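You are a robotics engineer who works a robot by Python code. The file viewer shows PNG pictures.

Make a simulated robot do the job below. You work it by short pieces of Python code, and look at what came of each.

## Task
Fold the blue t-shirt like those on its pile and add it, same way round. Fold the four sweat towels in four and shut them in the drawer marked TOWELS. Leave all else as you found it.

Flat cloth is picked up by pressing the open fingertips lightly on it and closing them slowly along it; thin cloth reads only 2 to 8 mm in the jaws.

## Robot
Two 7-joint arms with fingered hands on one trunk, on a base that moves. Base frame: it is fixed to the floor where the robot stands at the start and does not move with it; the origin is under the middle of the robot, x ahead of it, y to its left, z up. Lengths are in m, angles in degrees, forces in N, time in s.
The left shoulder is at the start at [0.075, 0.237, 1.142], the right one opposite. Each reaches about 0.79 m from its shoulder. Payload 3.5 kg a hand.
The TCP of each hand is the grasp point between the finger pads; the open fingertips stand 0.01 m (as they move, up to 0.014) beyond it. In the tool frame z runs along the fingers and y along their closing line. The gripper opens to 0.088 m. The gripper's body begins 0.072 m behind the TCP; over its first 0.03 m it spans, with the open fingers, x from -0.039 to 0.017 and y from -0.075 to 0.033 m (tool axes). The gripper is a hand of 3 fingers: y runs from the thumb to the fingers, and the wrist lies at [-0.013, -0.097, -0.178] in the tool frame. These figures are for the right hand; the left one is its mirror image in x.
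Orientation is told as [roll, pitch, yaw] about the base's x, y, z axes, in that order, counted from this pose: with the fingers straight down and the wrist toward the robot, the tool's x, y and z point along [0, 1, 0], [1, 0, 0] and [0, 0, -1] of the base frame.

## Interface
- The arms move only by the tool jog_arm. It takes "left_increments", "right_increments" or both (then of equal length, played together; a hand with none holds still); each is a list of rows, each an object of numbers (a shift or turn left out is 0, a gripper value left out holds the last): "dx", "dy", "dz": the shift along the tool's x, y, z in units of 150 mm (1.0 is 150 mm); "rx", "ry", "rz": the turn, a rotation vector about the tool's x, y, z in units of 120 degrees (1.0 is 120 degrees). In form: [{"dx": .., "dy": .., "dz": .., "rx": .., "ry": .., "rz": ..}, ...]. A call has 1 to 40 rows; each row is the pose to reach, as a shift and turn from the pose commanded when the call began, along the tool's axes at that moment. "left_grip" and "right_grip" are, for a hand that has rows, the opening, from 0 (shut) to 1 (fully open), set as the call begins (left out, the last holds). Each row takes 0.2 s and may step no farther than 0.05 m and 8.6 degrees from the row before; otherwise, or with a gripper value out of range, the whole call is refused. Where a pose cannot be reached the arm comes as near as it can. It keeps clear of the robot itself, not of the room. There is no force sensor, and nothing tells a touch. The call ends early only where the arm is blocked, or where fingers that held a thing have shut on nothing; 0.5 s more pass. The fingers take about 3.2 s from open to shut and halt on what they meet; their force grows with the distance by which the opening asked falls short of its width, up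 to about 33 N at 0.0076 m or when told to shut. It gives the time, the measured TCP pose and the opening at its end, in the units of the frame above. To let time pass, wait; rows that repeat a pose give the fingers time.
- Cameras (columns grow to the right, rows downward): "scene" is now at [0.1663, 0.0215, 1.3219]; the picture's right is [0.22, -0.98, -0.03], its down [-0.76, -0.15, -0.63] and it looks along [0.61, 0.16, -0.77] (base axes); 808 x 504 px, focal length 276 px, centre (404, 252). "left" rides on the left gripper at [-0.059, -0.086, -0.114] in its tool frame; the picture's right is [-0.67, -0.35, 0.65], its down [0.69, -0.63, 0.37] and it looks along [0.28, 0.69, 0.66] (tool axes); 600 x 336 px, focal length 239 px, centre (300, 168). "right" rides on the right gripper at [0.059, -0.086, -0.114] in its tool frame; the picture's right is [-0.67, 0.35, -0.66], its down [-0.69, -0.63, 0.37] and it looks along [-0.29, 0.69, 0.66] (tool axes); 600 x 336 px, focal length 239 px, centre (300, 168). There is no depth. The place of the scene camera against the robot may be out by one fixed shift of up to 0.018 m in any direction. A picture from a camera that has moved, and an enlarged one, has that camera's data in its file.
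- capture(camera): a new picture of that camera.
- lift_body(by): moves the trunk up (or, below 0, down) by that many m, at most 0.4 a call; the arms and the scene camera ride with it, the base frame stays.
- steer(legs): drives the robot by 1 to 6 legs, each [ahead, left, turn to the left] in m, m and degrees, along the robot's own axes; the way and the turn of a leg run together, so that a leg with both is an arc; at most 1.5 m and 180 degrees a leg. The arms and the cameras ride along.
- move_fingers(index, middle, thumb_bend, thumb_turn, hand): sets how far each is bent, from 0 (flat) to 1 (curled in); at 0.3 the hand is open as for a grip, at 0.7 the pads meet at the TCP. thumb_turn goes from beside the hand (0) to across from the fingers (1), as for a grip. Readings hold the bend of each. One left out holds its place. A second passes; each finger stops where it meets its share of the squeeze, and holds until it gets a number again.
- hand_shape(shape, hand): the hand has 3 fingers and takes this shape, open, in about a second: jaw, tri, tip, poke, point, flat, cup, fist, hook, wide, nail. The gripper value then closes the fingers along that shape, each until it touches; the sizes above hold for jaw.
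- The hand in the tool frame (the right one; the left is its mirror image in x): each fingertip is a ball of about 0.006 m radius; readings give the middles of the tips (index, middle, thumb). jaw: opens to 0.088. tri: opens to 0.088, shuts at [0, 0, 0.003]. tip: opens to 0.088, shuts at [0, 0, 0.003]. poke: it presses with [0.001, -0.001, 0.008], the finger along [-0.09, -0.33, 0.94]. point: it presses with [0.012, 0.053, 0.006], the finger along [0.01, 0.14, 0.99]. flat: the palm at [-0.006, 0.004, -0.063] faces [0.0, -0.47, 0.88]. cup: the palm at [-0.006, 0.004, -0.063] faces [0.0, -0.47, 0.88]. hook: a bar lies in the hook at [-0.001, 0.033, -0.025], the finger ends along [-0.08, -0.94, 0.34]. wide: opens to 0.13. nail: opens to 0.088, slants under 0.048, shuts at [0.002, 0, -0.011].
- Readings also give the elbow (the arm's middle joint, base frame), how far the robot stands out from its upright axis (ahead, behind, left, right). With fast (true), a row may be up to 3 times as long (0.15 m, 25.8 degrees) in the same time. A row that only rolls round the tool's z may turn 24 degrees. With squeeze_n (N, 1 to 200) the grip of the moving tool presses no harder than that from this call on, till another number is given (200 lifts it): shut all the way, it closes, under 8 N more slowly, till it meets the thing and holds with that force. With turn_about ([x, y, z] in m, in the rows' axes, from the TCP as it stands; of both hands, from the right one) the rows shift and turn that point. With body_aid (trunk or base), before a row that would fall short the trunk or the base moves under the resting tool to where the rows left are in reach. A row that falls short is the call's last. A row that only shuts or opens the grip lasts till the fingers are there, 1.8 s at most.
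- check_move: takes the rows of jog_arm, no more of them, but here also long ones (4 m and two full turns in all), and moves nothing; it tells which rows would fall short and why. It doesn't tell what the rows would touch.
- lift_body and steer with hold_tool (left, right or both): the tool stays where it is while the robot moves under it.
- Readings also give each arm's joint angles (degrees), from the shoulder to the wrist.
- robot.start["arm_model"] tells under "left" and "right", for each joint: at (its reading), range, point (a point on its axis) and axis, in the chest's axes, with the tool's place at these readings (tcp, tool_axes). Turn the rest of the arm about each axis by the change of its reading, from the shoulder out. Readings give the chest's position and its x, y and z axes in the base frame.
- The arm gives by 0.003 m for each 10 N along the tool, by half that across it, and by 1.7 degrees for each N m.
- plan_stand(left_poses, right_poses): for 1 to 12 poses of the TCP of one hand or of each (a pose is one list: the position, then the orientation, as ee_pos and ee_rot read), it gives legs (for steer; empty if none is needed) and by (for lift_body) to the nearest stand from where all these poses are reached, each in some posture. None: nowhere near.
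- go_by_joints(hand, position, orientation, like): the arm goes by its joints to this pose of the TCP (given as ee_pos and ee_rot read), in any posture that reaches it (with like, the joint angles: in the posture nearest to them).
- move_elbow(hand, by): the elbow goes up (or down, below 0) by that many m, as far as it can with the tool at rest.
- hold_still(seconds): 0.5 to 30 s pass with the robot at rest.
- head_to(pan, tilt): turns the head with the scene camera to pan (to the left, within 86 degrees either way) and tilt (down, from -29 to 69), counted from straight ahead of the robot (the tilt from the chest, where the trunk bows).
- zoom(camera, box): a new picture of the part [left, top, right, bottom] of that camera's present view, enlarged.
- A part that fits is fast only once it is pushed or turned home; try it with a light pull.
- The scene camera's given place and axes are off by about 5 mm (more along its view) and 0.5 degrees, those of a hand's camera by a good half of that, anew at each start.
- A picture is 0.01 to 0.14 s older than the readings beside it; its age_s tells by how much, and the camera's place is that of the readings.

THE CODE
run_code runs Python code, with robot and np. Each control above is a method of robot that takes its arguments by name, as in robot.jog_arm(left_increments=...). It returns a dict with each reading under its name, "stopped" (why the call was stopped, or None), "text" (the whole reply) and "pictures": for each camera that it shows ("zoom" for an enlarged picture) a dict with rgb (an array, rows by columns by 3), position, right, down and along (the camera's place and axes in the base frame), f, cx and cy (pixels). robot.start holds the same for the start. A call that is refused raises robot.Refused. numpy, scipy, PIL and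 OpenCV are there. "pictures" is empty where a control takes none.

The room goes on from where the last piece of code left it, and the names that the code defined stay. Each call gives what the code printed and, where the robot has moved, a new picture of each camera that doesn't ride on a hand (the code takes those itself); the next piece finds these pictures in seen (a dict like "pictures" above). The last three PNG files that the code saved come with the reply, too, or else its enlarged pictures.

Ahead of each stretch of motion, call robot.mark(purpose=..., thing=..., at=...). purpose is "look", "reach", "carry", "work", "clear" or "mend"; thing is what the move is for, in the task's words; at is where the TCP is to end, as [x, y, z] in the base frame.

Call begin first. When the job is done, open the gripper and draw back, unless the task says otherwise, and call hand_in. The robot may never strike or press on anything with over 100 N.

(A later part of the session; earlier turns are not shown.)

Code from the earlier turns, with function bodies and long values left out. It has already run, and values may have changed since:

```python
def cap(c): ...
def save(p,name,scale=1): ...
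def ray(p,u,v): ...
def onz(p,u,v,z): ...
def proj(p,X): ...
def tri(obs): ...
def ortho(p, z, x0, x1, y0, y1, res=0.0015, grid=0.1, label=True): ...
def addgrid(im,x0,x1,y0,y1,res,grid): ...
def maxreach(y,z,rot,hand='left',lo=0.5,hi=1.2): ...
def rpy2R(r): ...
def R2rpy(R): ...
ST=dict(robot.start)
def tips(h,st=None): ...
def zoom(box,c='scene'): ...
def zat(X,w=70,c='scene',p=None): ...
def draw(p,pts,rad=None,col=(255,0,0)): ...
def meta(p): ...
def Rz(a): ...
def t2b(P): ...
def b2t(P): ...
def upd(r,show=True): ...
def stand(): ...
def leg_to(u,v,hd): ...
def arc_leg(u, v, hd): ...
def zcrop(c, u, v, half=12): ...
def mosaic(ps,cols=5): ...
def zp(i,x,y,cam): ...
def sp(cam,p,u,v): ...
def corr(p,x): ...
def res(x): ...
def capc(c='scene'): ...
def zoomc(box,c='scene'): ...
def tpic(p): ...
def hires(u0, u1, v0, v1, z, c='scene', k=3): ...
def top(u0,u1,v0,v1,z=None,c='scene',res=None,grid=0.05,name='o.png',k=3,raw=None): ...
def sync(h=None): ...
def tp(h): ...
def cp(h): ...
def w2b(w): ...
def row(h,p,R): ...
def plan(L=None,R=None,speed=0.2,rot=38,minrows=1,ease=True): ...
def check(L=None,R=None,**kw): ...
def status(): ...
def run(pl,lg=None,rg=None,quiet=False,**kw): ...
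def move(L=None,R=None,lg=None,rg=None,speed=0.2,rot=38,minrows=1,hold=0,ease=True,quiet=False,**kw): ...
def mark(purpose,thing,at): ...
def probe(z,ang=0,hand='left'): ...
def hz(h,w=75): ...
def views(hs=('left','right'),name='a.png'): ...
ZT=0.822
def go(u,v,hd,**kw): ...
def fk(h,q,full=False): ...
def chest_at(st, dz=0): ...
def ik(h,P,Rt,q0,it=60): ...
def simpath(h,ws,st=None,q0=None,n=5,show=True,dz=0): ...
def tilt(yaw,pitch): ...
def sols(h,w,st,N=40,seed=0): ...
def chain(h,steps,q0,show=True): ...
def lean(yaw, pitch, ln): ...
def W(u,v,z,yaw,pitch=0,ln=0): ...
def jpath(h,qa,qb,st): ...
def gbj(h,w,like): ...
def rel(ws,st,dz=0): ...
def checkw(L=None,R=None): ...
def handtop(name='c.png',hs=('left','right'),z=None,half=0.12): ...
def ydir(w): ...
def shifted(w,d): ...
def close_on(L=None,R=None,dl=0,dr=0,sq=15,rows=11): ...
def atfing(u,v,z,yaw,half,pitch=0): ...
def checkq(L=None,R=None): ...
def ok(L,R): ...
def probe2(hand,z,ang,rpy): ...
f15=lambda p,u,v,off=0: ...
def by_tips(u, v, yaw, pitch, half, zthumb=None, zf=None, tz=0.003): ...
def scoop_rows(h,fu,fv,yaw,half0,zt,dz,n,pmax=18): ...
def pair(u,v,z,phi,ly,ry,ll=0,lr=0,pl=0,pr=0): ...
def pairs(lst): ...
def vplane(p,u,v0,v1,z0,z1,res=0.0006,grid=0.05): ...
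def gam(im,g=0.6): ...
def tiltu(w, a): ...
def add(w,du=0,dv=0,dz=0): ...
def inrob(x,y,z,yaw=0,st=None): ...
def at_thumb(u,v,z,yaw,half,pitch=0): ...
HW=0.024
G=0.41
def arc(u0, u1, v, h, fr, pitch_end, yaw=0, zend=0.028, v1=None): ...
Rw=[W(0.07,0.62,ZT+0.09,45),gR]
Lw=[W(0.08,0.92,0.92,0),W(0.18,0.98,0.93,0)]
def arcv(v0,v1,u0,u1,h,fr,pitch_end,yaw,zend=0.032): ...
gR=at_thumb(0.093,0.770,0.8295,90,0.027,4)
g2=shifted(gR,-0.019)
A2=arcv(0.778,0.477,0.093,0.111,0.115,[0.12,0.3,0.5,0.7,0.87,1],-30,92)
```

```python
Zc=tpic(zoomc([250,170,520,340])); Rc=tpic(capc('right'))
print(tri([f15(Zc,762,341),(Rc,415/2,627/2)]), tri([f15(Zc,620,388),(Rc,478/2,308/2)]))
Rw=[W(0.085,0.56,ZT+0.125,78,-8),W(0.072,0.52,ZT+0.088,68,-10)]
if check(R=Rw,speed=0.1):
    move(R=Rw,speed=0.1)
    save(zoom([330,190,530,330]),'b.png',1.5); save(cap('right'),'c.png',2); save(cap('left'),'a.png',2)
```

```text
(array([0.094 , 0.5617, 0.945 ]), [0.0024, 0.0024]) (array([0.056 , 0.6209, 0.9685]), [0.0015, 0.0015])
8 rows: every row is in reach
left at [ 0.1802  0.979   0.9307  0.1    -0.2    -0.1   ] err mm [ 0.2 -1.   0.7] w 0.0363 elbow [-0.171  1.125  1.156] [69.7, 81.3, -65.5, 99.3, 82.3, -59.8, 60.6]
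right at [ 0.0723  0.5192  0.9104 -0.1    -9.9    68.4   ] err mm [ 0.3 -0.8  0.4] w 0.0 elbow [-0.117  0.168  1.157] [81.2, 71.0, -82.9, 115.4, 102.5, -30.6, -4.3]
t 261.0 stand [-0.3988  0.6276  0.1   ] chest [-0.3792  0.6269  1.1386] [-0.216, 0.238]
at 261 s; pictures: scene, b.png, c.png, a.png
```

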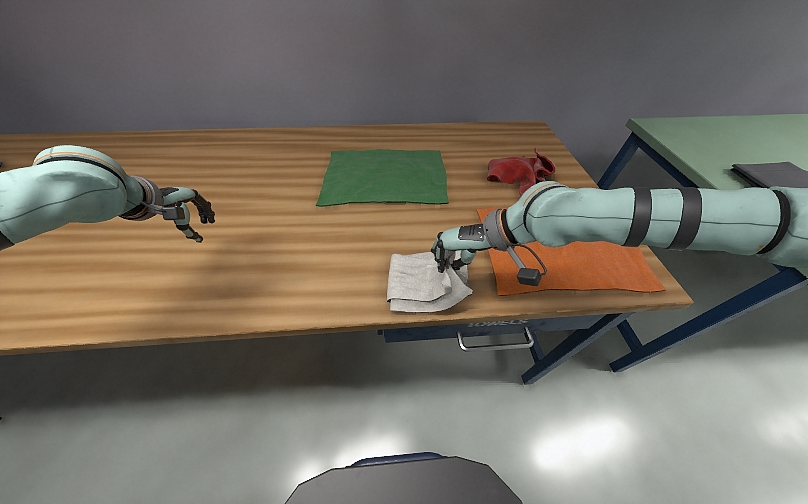

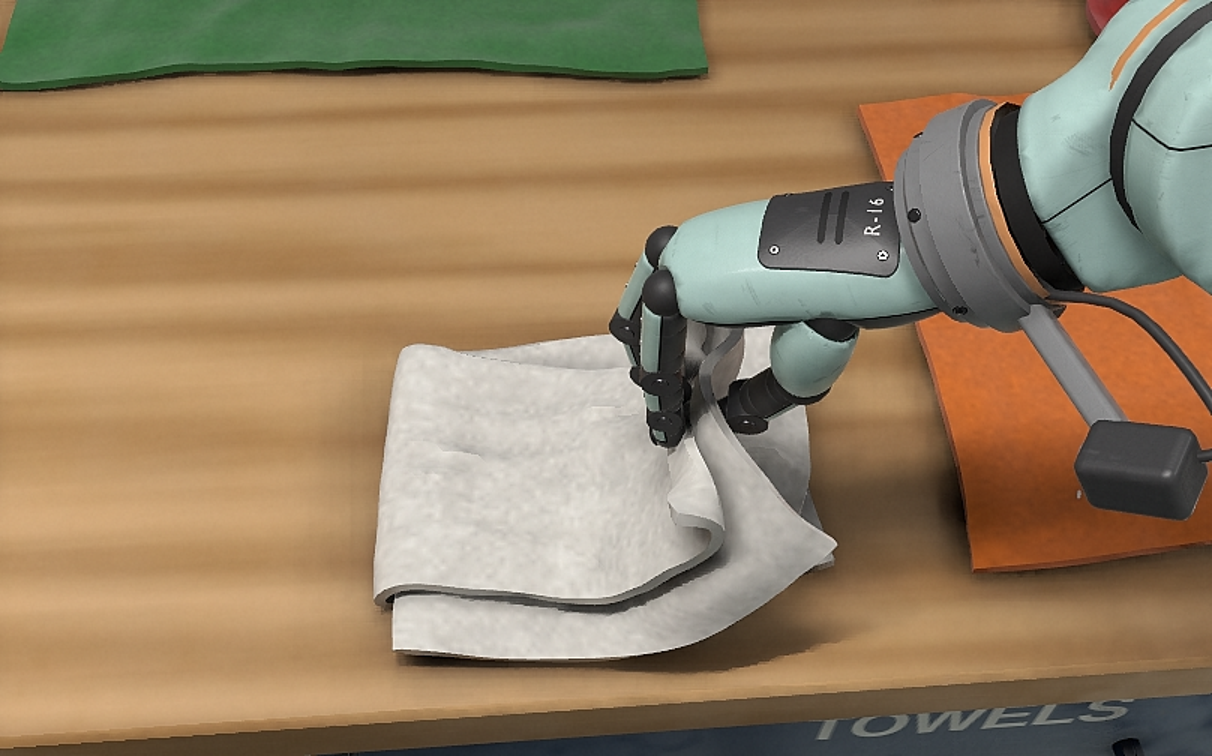

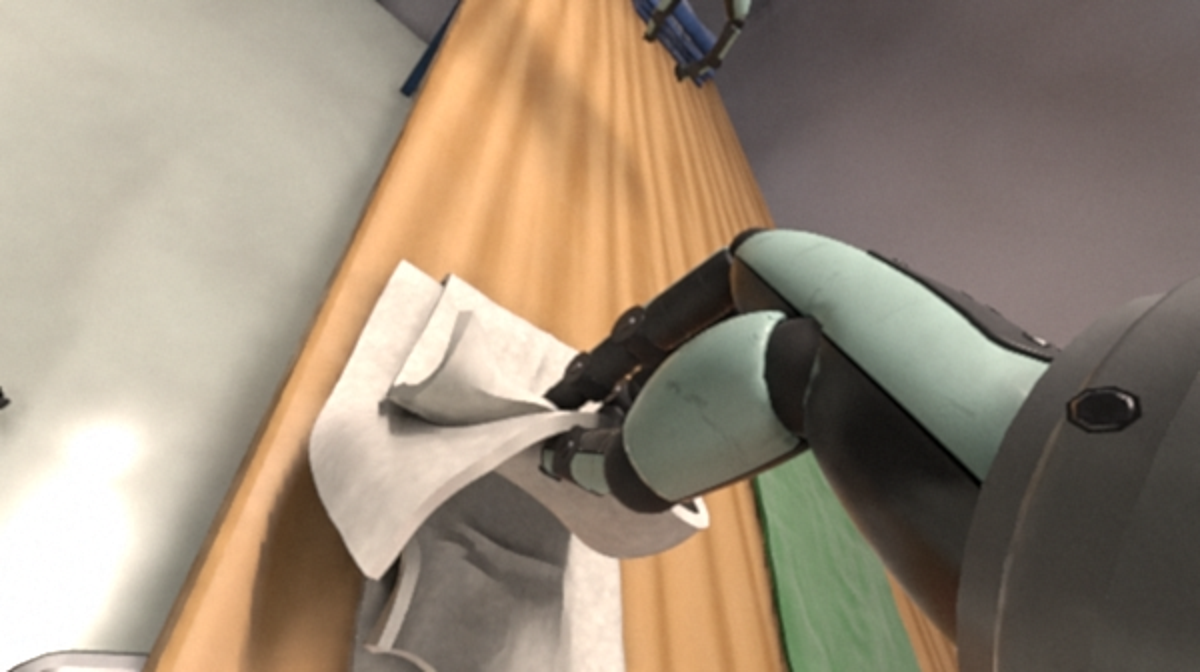

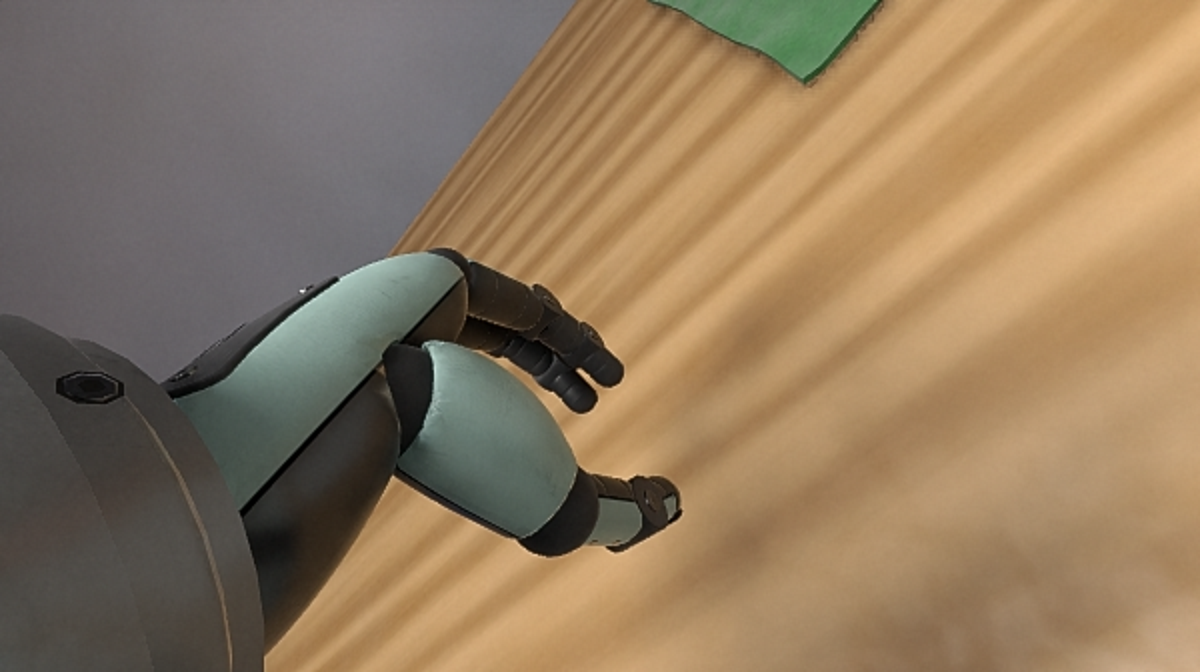

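```python
status()
print(tp('right'), cp('right'))
top(-0.05,0.45,0.3,0.9,name='a.png')
views(['right'],'b.png')
```

```text
left at [ 0.1802  0.979   0.9307  0.1    -0.2    -0.1   ] err mm [ 0.2 -1.   0.7] w 0.0363 elbow [-0.171  1.125  1.156] [69.7, 81.3, -65.5, 99.3, 82.3, -59.8, 60.6]
right at [ 0.0723  0.5192  0.9104 -0.1    -9.9    68.4   ] err mm [ 0.3 -0.8  0.4] w 0.0 elbow [-0.117  0.168  1.157] [81.2, 71.0, -82.9, 115.4, 102.5, -30.6, -4.3]
t 261.0 stand [-0.3988  0.6276  0.1   ] chest [-0.3792  0.6269  1.1386] [-0.216, 0.238]
[ 0.0723  0.5192  0.9104 -0.1    -9.9    68.4   ] [  0.072   0.52    0.91   -0.    -10.     68.   ]
at 261 s; pictures: a.png, b.png
```

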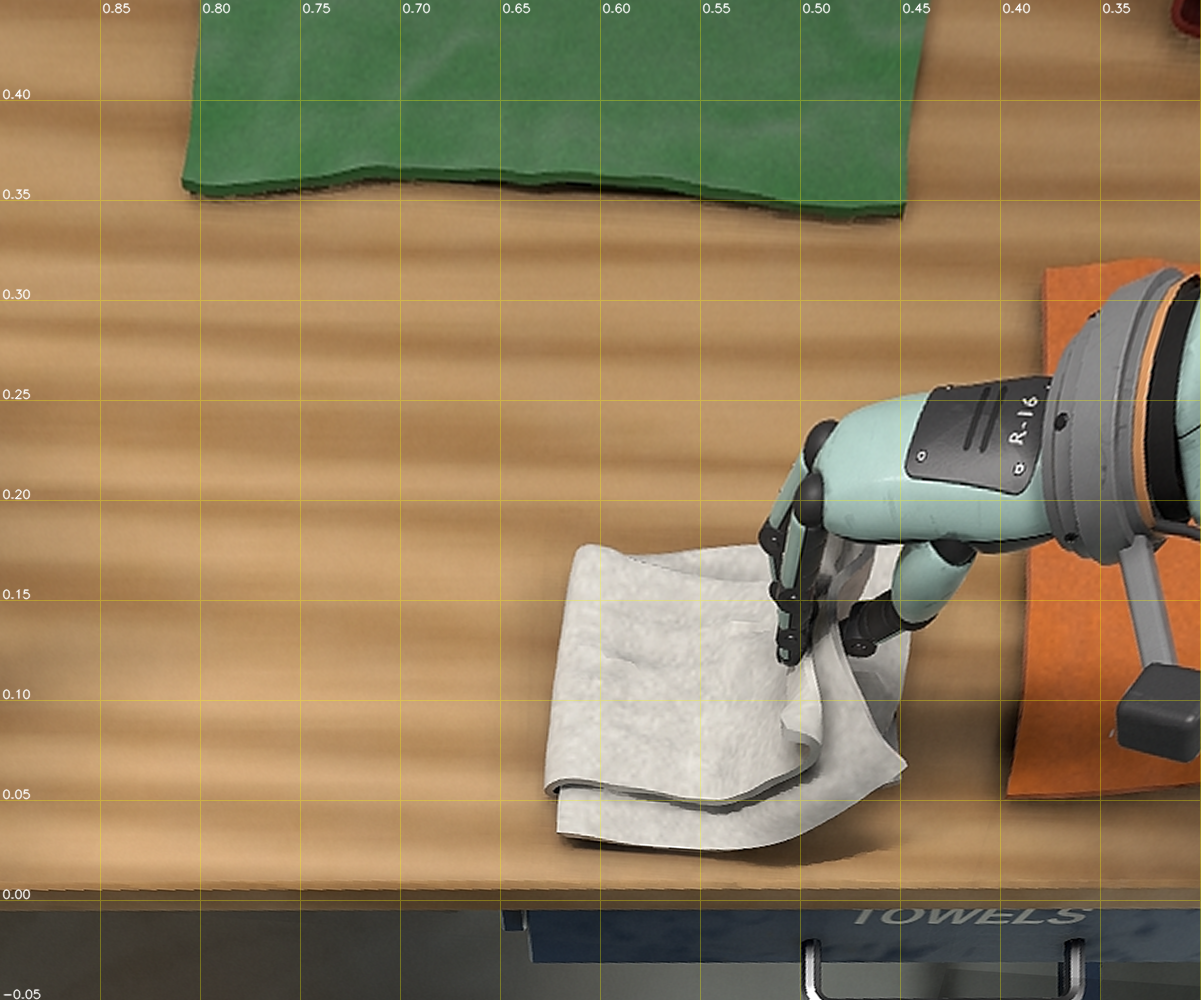

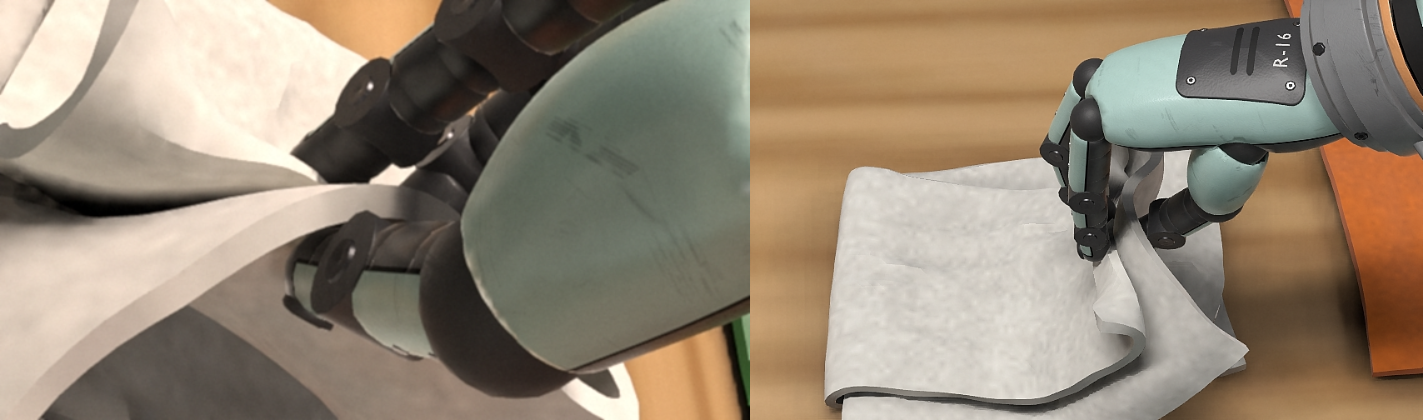

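```python
print(W(0.111,0.477,ZT+0.032,88,-25))
```

```text
[0.111, 0.477, 0.854, np.float64(-6.3611093629270335e-15), np.float64(-25.00000000000001), np.float64(88.0)]
at 261 s; pictures: none, as the robot has not moved
```

```python
Rw=[W(0.088,0.497,ZT+0.066,78,-18),W(0.108,0.479,ZT+0.036,88,-25)]
if check(None,Rw,speed=0.1):
    mark('work','white towel',Rw[-1])
    move(None,Rw,speed=0.1)
top(-0.05,0.35,0.35,0.75,name='a.png',z=ZT+0.012)
views(['right'],'b.png')
```

```text
6 rows: every row is in reach
left at [ 0.1803  0.9788  0.9306  0.1    -0.2    -0.1   ] err mm [ 0.3 -1.2  0.6] w 0.0363 elbow [-0.171  1.125  1.156] [69.7, 81.4, -65.5, 99.4, 82.3, -59.9, 60.6]
right at [  0.1084   0.4789   0.8583   0.1    -24.9     88.2   ] err mm [ 0.4 -0.1  0.3] w 0.0 elbow [-0.133  0.178  1.039] [53.7, 58.4, -53.7, 85.2, 150.7, -62.3, -63.9]
t 262.5 stand [-0.3988  0.6276  0.1   ] chest [-0.3789  0.6267  1.1384] [-0.216, 0.238]
at 263 s; pictures: scene, a.png, b.png
```

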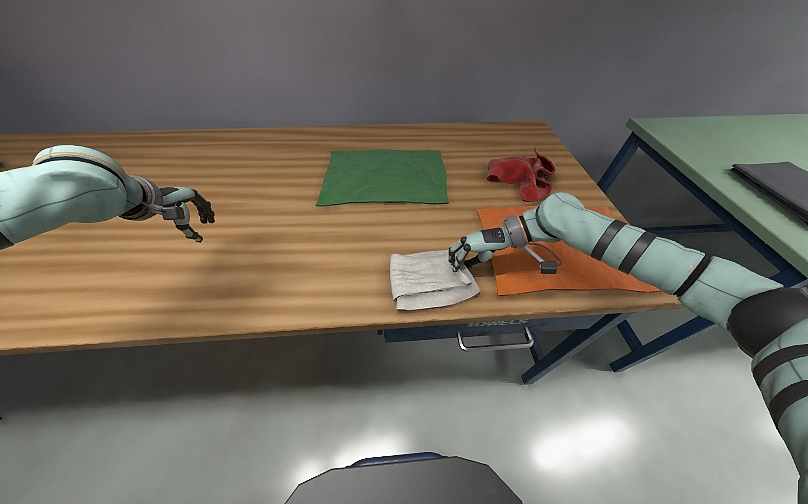

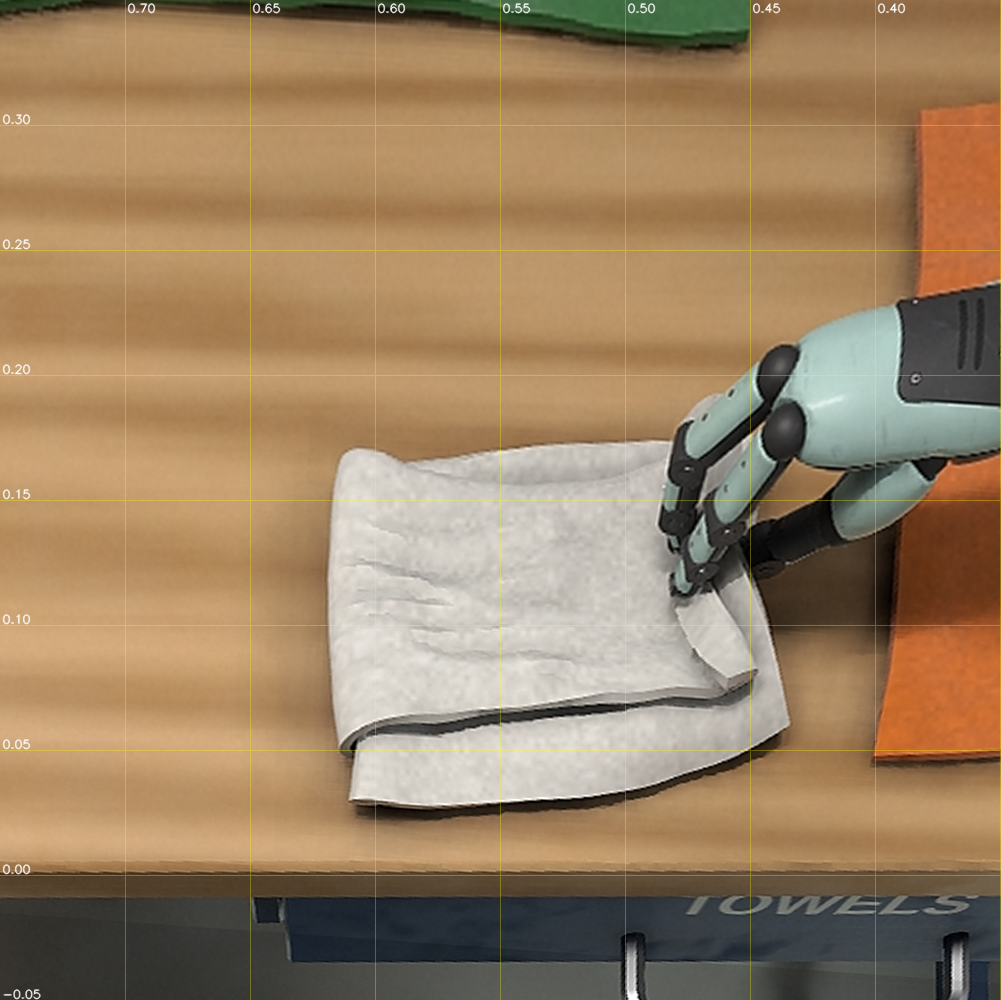

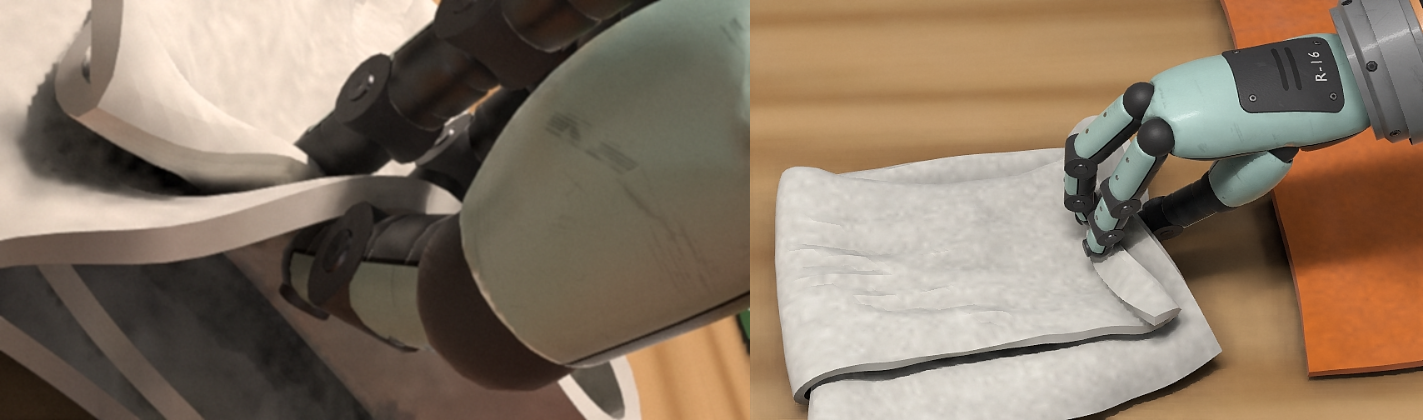

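```python
Rw=[W(0.108,0.470,ZT+0.032,88,-23),W(0.108,0.445,ZT+0.030,86,-16),W(0.108,0.41,ZT+0.032,80,-8),W(0.11,0.385,ZT+0.085,70,-2)]
if check(None,Rw,speed=0.07):
    mark('clear','white towel',Rw[-1])
    move(None,Rw,rg=0.45,speed=0.07)
top(-0.05,0.35,0.35,0.75,name='a.png',z=ZT+0.012,raw='b.png')
```

```text
11 rows: every row is in reach
left at [ 0.1802  0.9787  0.9307  0.1    -0.2    -0.1   ] err mm [ 0.2 -1.3  0.7] w 0.0363 elbow [-0.172  1.124  1.156] [69.7, 81.3, -65.5, 99.3, 82.3, -59.8, 60.6]
right at [ 0.1107  0.3843  0.9075 -0.2    -1.9    70.1   ] err mm [ 0.7 -0.7  0.5] w 0.0384 elbow [-0.159  0.136  1.126] [63.1, 76.2, -59.2, 99.2, 128.2, -59.4, -28.0]
t 265.4 stand [-0.3988  0.6276  0.1   ] chest [-0.3794  0.6265  1.1388] [-0.216, 0.238]
at 265 s; pictures: scene, a.png, b.png
```

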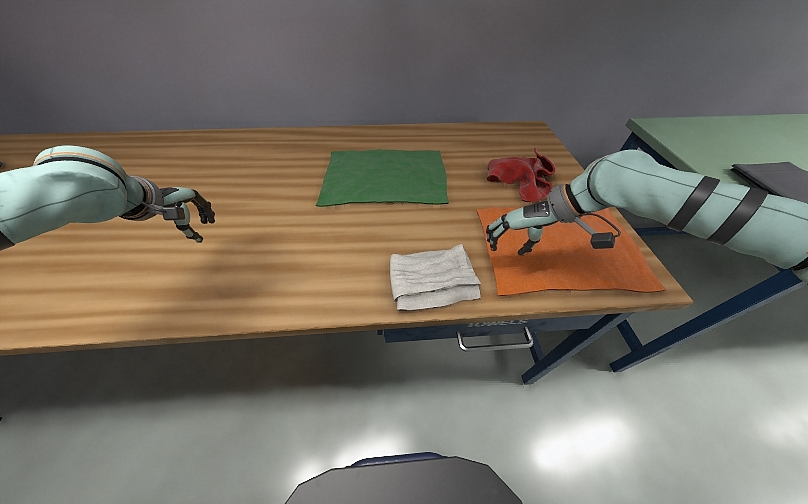

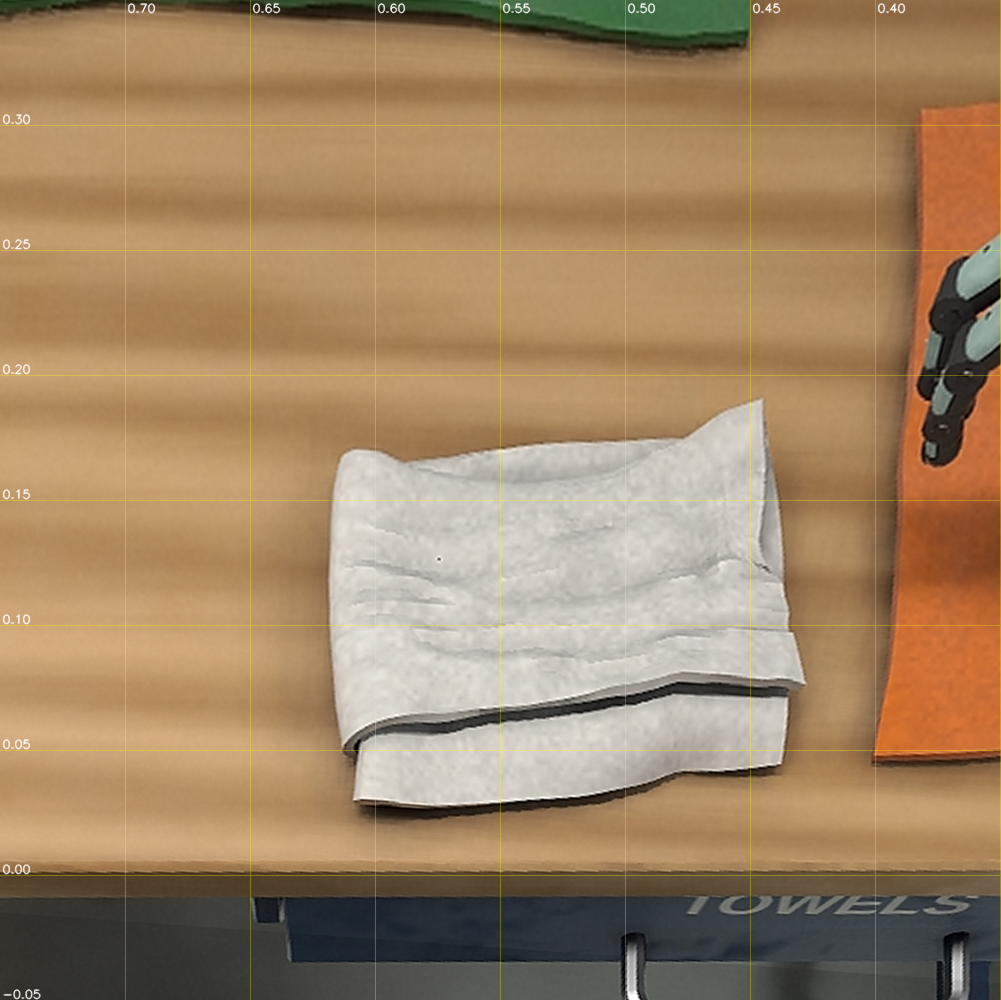

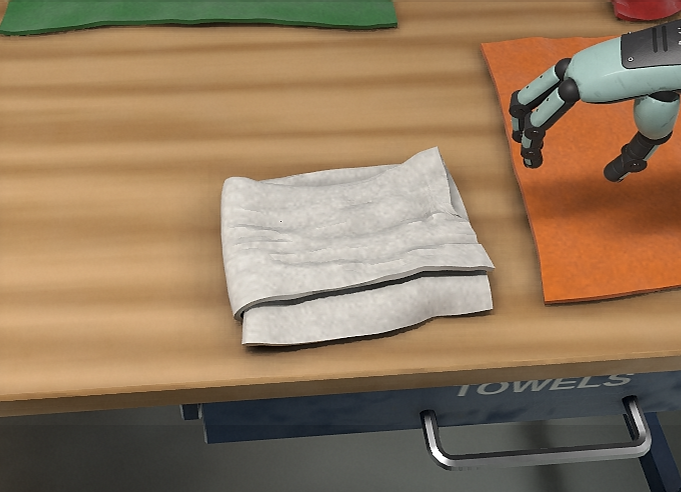

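```python
print({k:v for k,v in ST.items() if 'stand' in k or 'out' in k or 'extent' in k})
print([k for k in ST.keys()])
p=tpic(cap('scene'))
for n,(a,b,z) in {'leg':(527,383,0),'sideleg':(615,370,0),'side corner far':(627,125,ZT),'side edge':(800,262,ZT)}.items():
    print(n,onz(p,a,b,z))
top(-0.05,0.65,-0.1,0.5,name='a.png',raw='b.png')
```

```text
{'stands out': [0.63, 0.26, 0.57, 0.56], "left joints allow a turn about the tool's z of": [110.0, -90.0], "right joints allow a turn about the tool's z of": [130.0, -80.0]}
['stopped', 'text', 'time_s', 'left_ee_pos', 'left_ee_rot', 'left_grip_width', 'left_shape', 'left_bend', 'left_fingertips', 'left_joint angles', 'left_elbow', 'right_ee_pos', 'right_ee_rot', 'right_grip_width', 'right_shape', 'right_bend', 'right_fingertips', 'right_joint angles', 'right_elbow', 'trunk travel left (down, up)', 'robot x, y, heading', 'stands out', 'chest position', 'chest axes', 'head pan, tilt', 'pictures', 'arm_model', "left joints allow a turn about the tool's z of", "right joints allow a turn about the tool's z of", 'cut short']
leg [0.0486 0.0241 0.    ]
sideleg [ 0.0706 -0.4048  0.    ]
side corner far [ 0.7402 -0.3261  0.822 ]
side edge [ 0.0798 -0.3393  0.822 ]
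at 265 s; pictures: a.png, b.png
```

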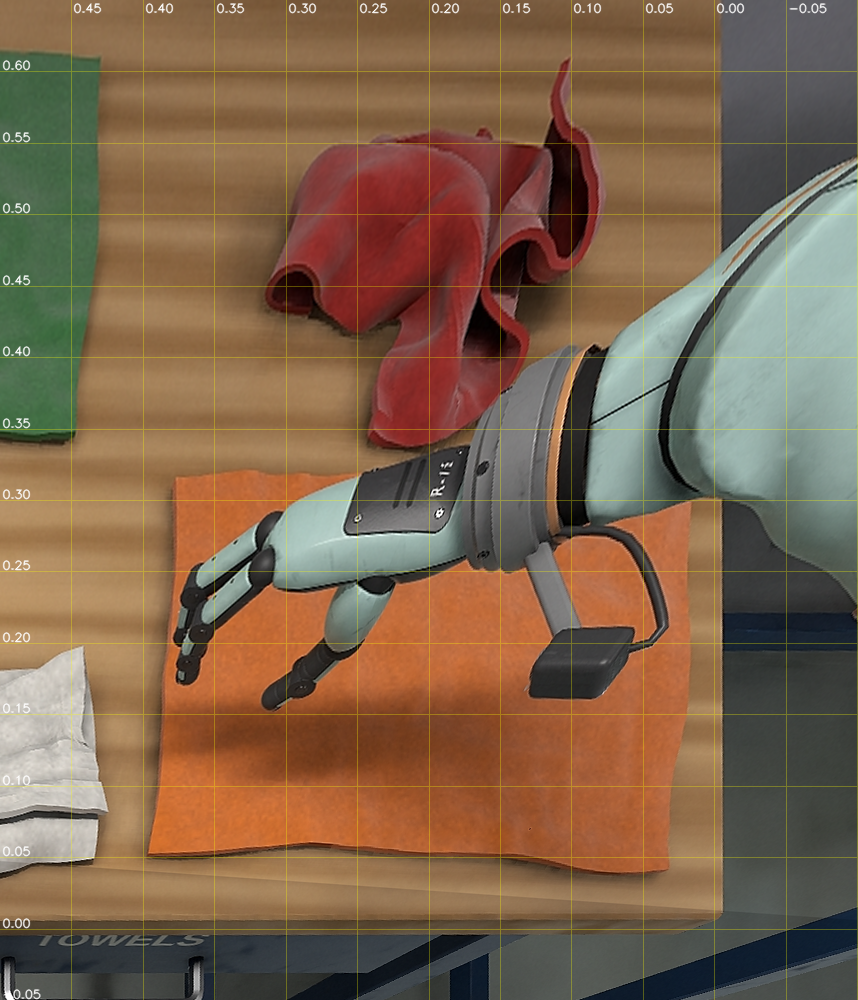

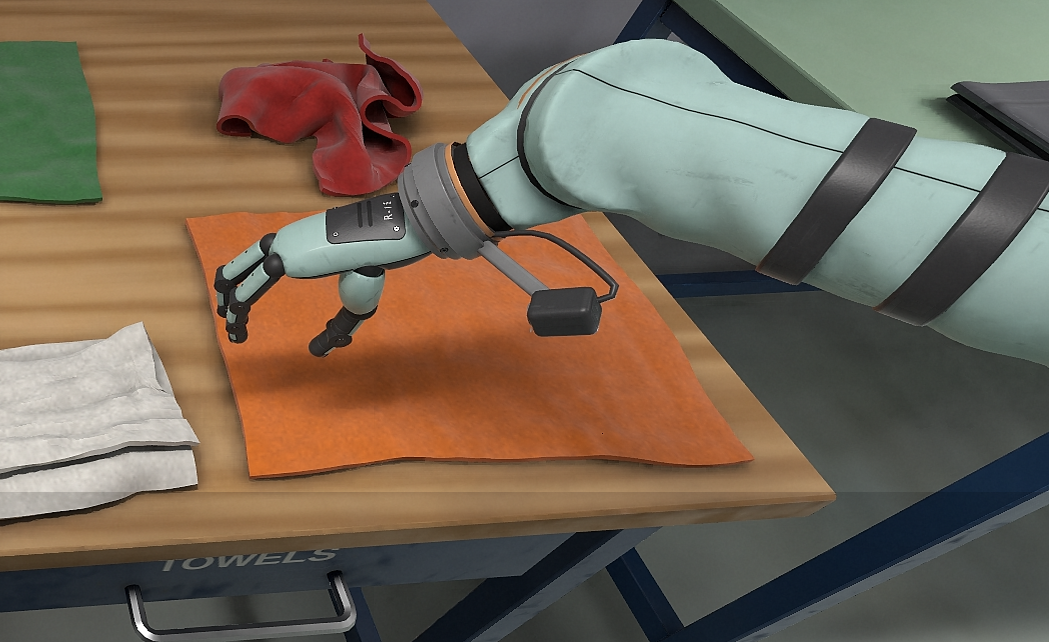

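```python
top(0.15,0.7,0.35,0.9,name='a.png',z=ZT+0.004)
```

```text
at 265 s; pictures: a.png
```

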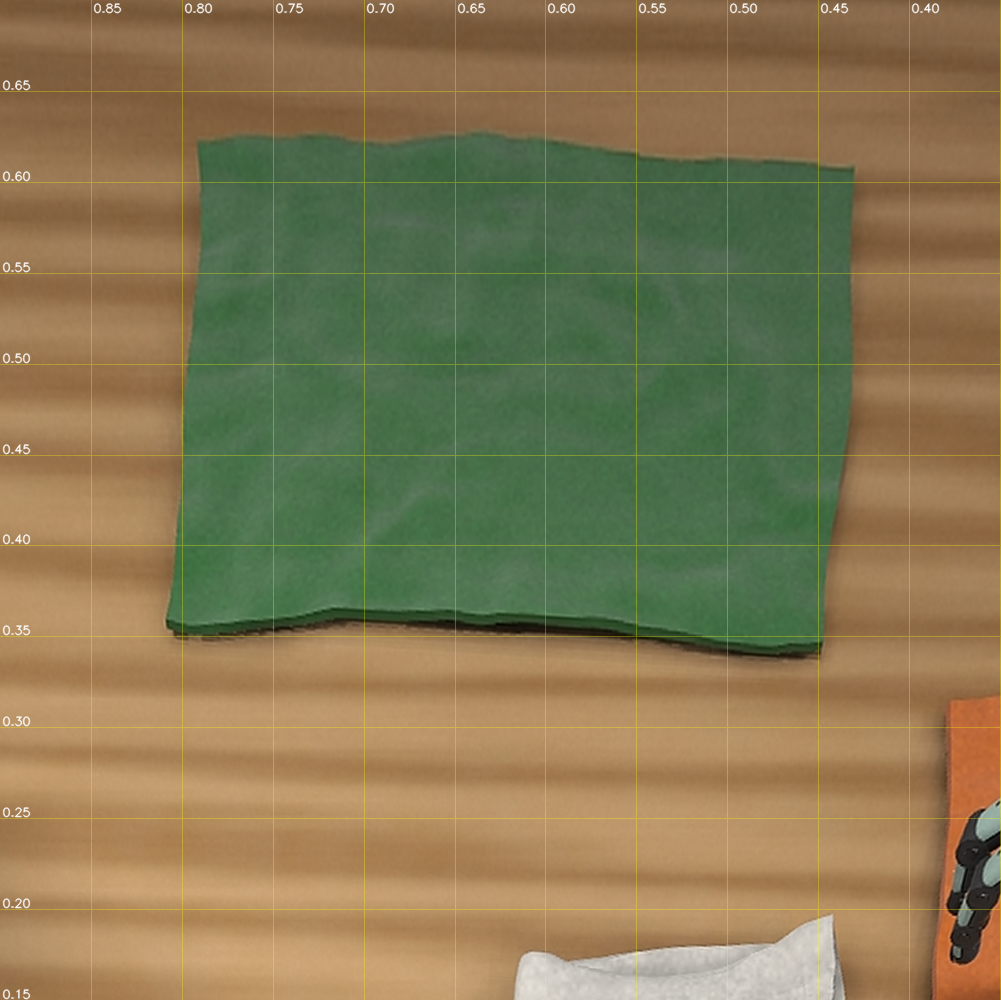

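```python
print(robot.start['arm_model']['left'][ 'joints'] if 'joints' in robot.start['arm_model']['left'] else robot.start['arm_model']['left'])
st=(-0.305,0.625,0)
gl=by_tips(0.352+0.035,0.768,-3,-4,HW,zthumb=0.825); gr=by_tips(0.338+0.035,0.485,-3,-4,HW,zthumb=0.825)
print(np.round(gl,4),np.round(gr,4))
for h,g,v in (('left',gl,0.768),('right',gr,0.485)):
    ws=[add(g,dz=0.05),g,W(0.30,v,ZT+0.06,0,0),W(0.16,v,ZT+0.09,0,5),W(0.23,v,ZT+0.10,0,15),W(0.30,v,ZT+0.06,0,25),W(0.32,v,ZT+0.028,0,30),W(0.38,v,ZT+0.025,0,10)]
    simpath(h,ws,st)
```

```text
{'at': [67.17, 63.04, -60.39, 116.11, 71.83, -89.16, 97.34], 'range': [[-66.0, 170.0], [-23.0, 147.0], [-147.0, 147.0], [2.0, 144.0], [-164.0, 164.0], [-164.0, 164.0], [-172.0, 172.0]], 'point': [[0.0364, 0.1734, 0.0007], [0.0547, 0.2372, 0.0124], [0.1127, 0.3063, 0.0084], [0.2702, 0.4491, -0.0002], [0.3337, 0.3773, 0.0031], [0.4126, 0.1998, 0.0117], [0.4521, 0.1998, -0.0266]], 'axis': [[0.0009, -0.9554, -0.2952], [0.3853, -0.2721, 0.8818], [-0.6421, -0.7654, 0.0444], [-0.0075, -0.0517, -0.9986], [-0.4058, 0.9129, -0.0442], [-0.9569, 0.1095, -0.2689], [-0.7182, 0.0006, 0.6959]], 'slides': [False, False, False, False, False, False, False], 'tcp': [0.5358, 0.187, -0.149], 'tool_axes': [[-0.0007, 1.0, -0.0016], [0.988, 0.001, 0.1548], [0.1548, -0.0014, -0.988]]}
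[ 0.3628  0.7693  0.8297  0.     -4.     -3.    ] [ 0.3488  0.4863  0.8297  0.     -4.     -3.    ]
l [ 0.363  0.769  0.88   0.    -4.    -3.   ] [ 78.  43. -70.  76.  65. -66.  75.] err 0.000 elbow [0.04 0.98 1.09]
l [ 0.363  0.769  0.83   0.    -4.    -3.   ] [ 74.  40. -71.  72.  59. -60.  75.] err 0.000 elbow [0.04 0.97 1.06]
l [0.3   0.768 0.882 0.    0.    0.   ] [ 77.  49. -70.  93.  69. -79.  90.] err 0.000 elbow [0.03 1.01 1.1 ]
l [0.16  0.768 0.912 0.    5.    0.   ] [ 78.  62. -71. 125.  80. -96. 113.] err 0.000 elbow [0.   1.06 1.13]
l [ 0.23   0.768  0.922  0.    15.     0.   ] [ 82.  55. -69. 101.  95. -93.  93.] err 0.000 elbow [0.03 1.02 1.13]
l [ 0.3    0.768  0.882  0.    25.     0.   ] [ 83.  39. -69.  65. 102. -93.  71.] err 0.000 elbow [0.06 0.95 1.11]
l [ 0.32   0.768  0.85   0.    30.     0.   ] [ 83.  29. -68.  44. 105. -92.  59.] err 0.000 elbow [0.07 0.9  1.09]
l [ 0.38   0.768  0.847  0.    10.     0.   ] [ 82.  31. -70.  48.  84. -70.  58.] err 0.000 elbow [0.06 0.91 1.09]
r [ 0.349  0.486  0.88   0.    -4.    -3.   ] [ 79.  44. -73.  81.  64. -73.  89.] err 0.000 elbow [0.05 0.27 1.1 ]
r [ 0.349  0.486  0.83   0.    -4.    -3.   ] [ 75.  41. -74.  76.  58. -67.  89.] err 0.000 elbow [0.04 0.28 1.07]
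r [0.3   0.485 0.882 0.    0.    0.   ] [ 78.  50. -73.  93.  69. -77.  91.] err 0.000 elbow [0.03 0.24 1.1 ]
r [0.16  0.485 0.912 0.    5.    0.   ] [ 80.  62. -74. 125.  80. -95. 115.] err 0.000 elbow [0.01 0.2  1.14]
r [ 0.23   0.485  0.922  0.    15.     0.   ] [ 84.  55. -72. 101.  95. -91.  94.] err 0.000 elbow [0.03 0.23 1.14]
r [ 0.3    0.485  0.882  0.    25.     0.   ] [ 84.  39. -71.  66. 103. -91.  71.] err 0.000 elbow [0.06 0.3  1.11]
r [ 0.32   0.485  0.85   0.    30.     0.   ] [ 84.  29. -70.  44. 106. -91.  59.] err 0.000 elbow [0.07 0.35 1.09]
r [ 0.38   0.485  0.847  0.    10.     0.   ] [ 83.  31. -72.  48.  86. -69.  59.] err 0.000 elbow [0.07 0.34 1.09]
at 265 s; pictures: none, as the robot has not moved
```

```python
mark('reach','green towel',gr)
go(-0.305,0.625,0)
Lw=[W(0.32,0.85,ZT+0.09,-2,-2),add(gl,dz=0.025)]; Rw=[W(0.30,0.45,ZT+0.085,25,-3),add(gr,dz=0.025)]
if check(Lw,Rw):
    move(Lw,Rw,lg=G,rg=G,rot=42)
handtop('c.png',z=ZT+0.004)
top(0.15,0.7,0.35,0.9,name='a.png',z=ZT+0.004)
```

```text
left at [ 0.2746  0.976   0.9312  0.1    -0.2    -0.2   ] err mm [0. 0. 0.] w 0.0363 elbow [-0.077  1.122  1.157] [69.7, 81.4, -65.5, 99.5, 82.3, -59.8, 60.7]
right at [ 0.2044  0.3818  0.9077 -0.2    -1.9    70.    ] err mm [0. 0. 0.] w 0.0384 elbow [-0.066  0.133  1.126] [63.1, 76.3, -59.1, 99.4, 128.2, -59.3, -28.0]
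t 267.2 stand [-0.3032  0.6258  0.1   ] chest [-0.2849  0.6244  1.1388] [-0.216, 0.238]
11 rows: every row is in reach
left at [ 0.3637  0.7704  0.8541  0.     -4.     -3.2   ] err mm [ 0.9  1.1 -0.6] w 0.0363 elbow [0.041 0.979 1.078] [76.0, 42.6, -70.6, 75.6, 62.1, -63.8, 75.9]
right at [ 0.3488  0.4863  0.8546 -0.1    -4.     -2.9   ] err mm [-0.  -0.  -0.1] w 0.0357 elbow [0.045 0.271 1.085] [77.4, 43.0, -73.6, 80.3, 61.0, -70.9, 89.8]
t 270.3 stand [-0.3034  0.6258  0.1   ] chest [-0.2845  0.6244  1.139 ] [-0.216, 0.238]
at 270 s; pictures: scene, c.png, a.png
```

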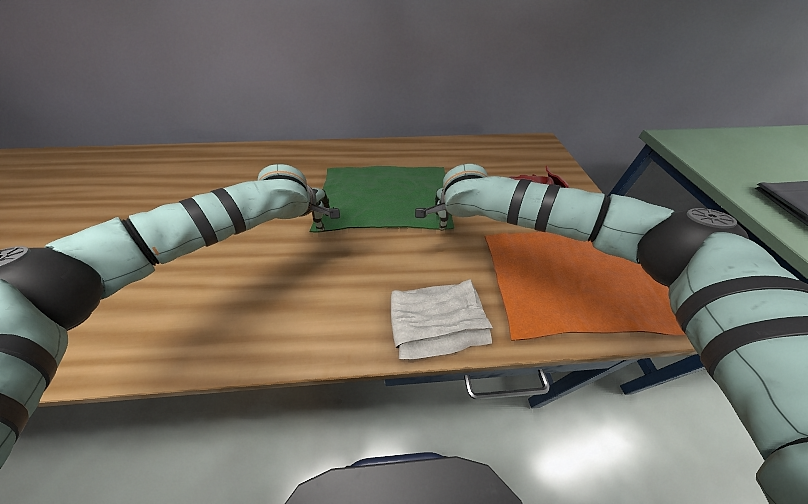

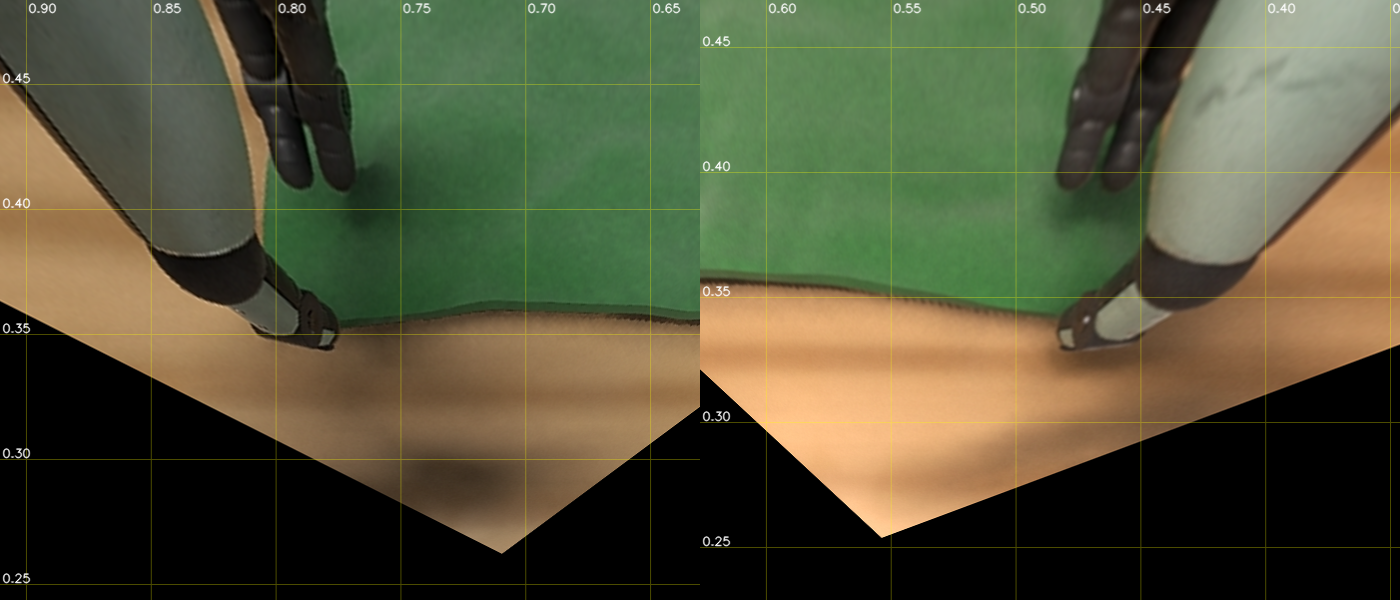

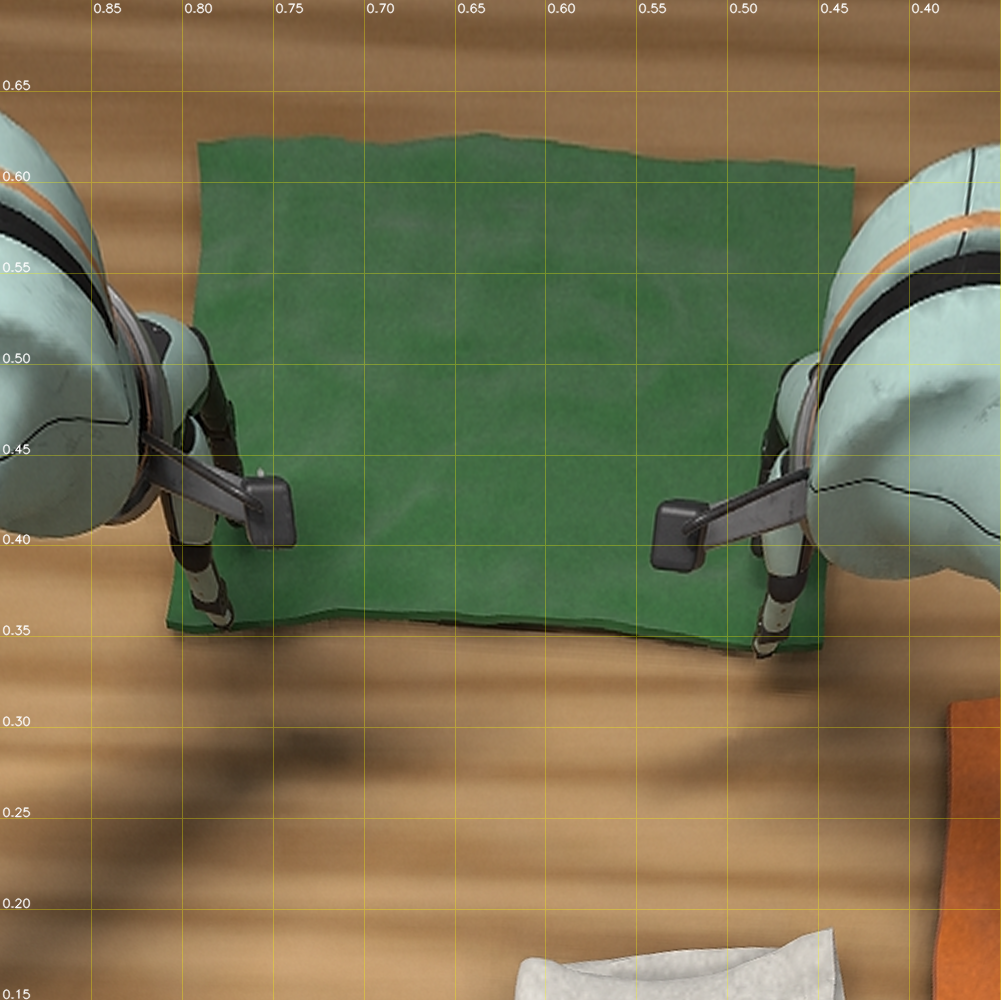

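```python
fl=(0.389,0.768); fr=(0.375,0.485)
gl=by_tips(*fl,-3,-4,HW,zthumb=0.8238); gr=by_tips(*fr,-3,-4,HW,zthumb=0.8242)
move([gl],[gr],speed=0.06)
print(b2t(tips('left')).round(4),b2t(tips('right')).round(4))
run({'left':scoop_rows('left',*fl,-3,HW,0.8238,0.0033,7,8),'right':scoop_rows('right',*fr,-3,HW,0.8242,0.0033,7,8)},lg=0,rg=0,squeeze_n=15)
print(b2t(tips('left')).round(4),b2t(tips('right')).round(4))
views(name='a.png')
```

```text
left at [ 0.3649  0.7703  0.8307  0.     -4.1    -3.2   ] err mm [0.1 1.  2.2] w 0.0366 elbow [0.04  0.972 1.065] [74.1, 40.4, -71.0, 72.1, 59.3, -60.7, 74.8]
right at [ 0.3505  0.4868  0.8319  0.     -4.1    -2.9   ] err mm [-0.3  0.5  3. ] w 0.036 elbow [0.043 0.279 1.071] [75.5, 40.9, -74.1, 77.0, 57.9, -67.9, 89.0]
t 271.5 stand [-0.3034  0.6258  0.1   ] chest [-0.2864  0.6244  1.1393] [-0.216, 0.238]
[[0.3886 0.764  0.8287]
 [0.3896 0.7774 0.8302]
 [0.3409 0.7721 0.8267]] [[0.3742 0.491  0.8311]
 [0.3739 0.4761 0.8305]
 [0.3272 0.4887 0.828 ]]
left at [ 0.3824  0.7687  0.8325 -0.     -7.9    -3.2   ] err mm [0.9 0.3 2.8] w 0.0 elbow [0.042 0.964 1.06 ] [73.9, 38.8, -70.5, 69.1, 54.0, -57.0, 75.0]
right at [ 0.3673  0.4865  0.8332  0.2    -7.7    -2.7   ] err mm [-0.3  1.1  3.1] w 0.0 elbow [0.046 0.283 1.07 ] [76.0, 40.0, -75.2, 74.4, 53.3, -64.0, 89.6]
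t 273.3 stand [-0.3034  0.6258  0.1   ] chest [-0.2864  0.6246  1.1387] [-0.216, 0.238]
[[0.3848 0.7638 0.8298]
 [0.3863 0.7775 0.8284]
 [0.3705 0.7694 0.8282]] [[0.3682 0.4909 0.8307]
 [0.3692 0.4767 0.8289]
 [0.357  0.4857 0.828 ]]
at 274 s; pictures: scene, a.png
```

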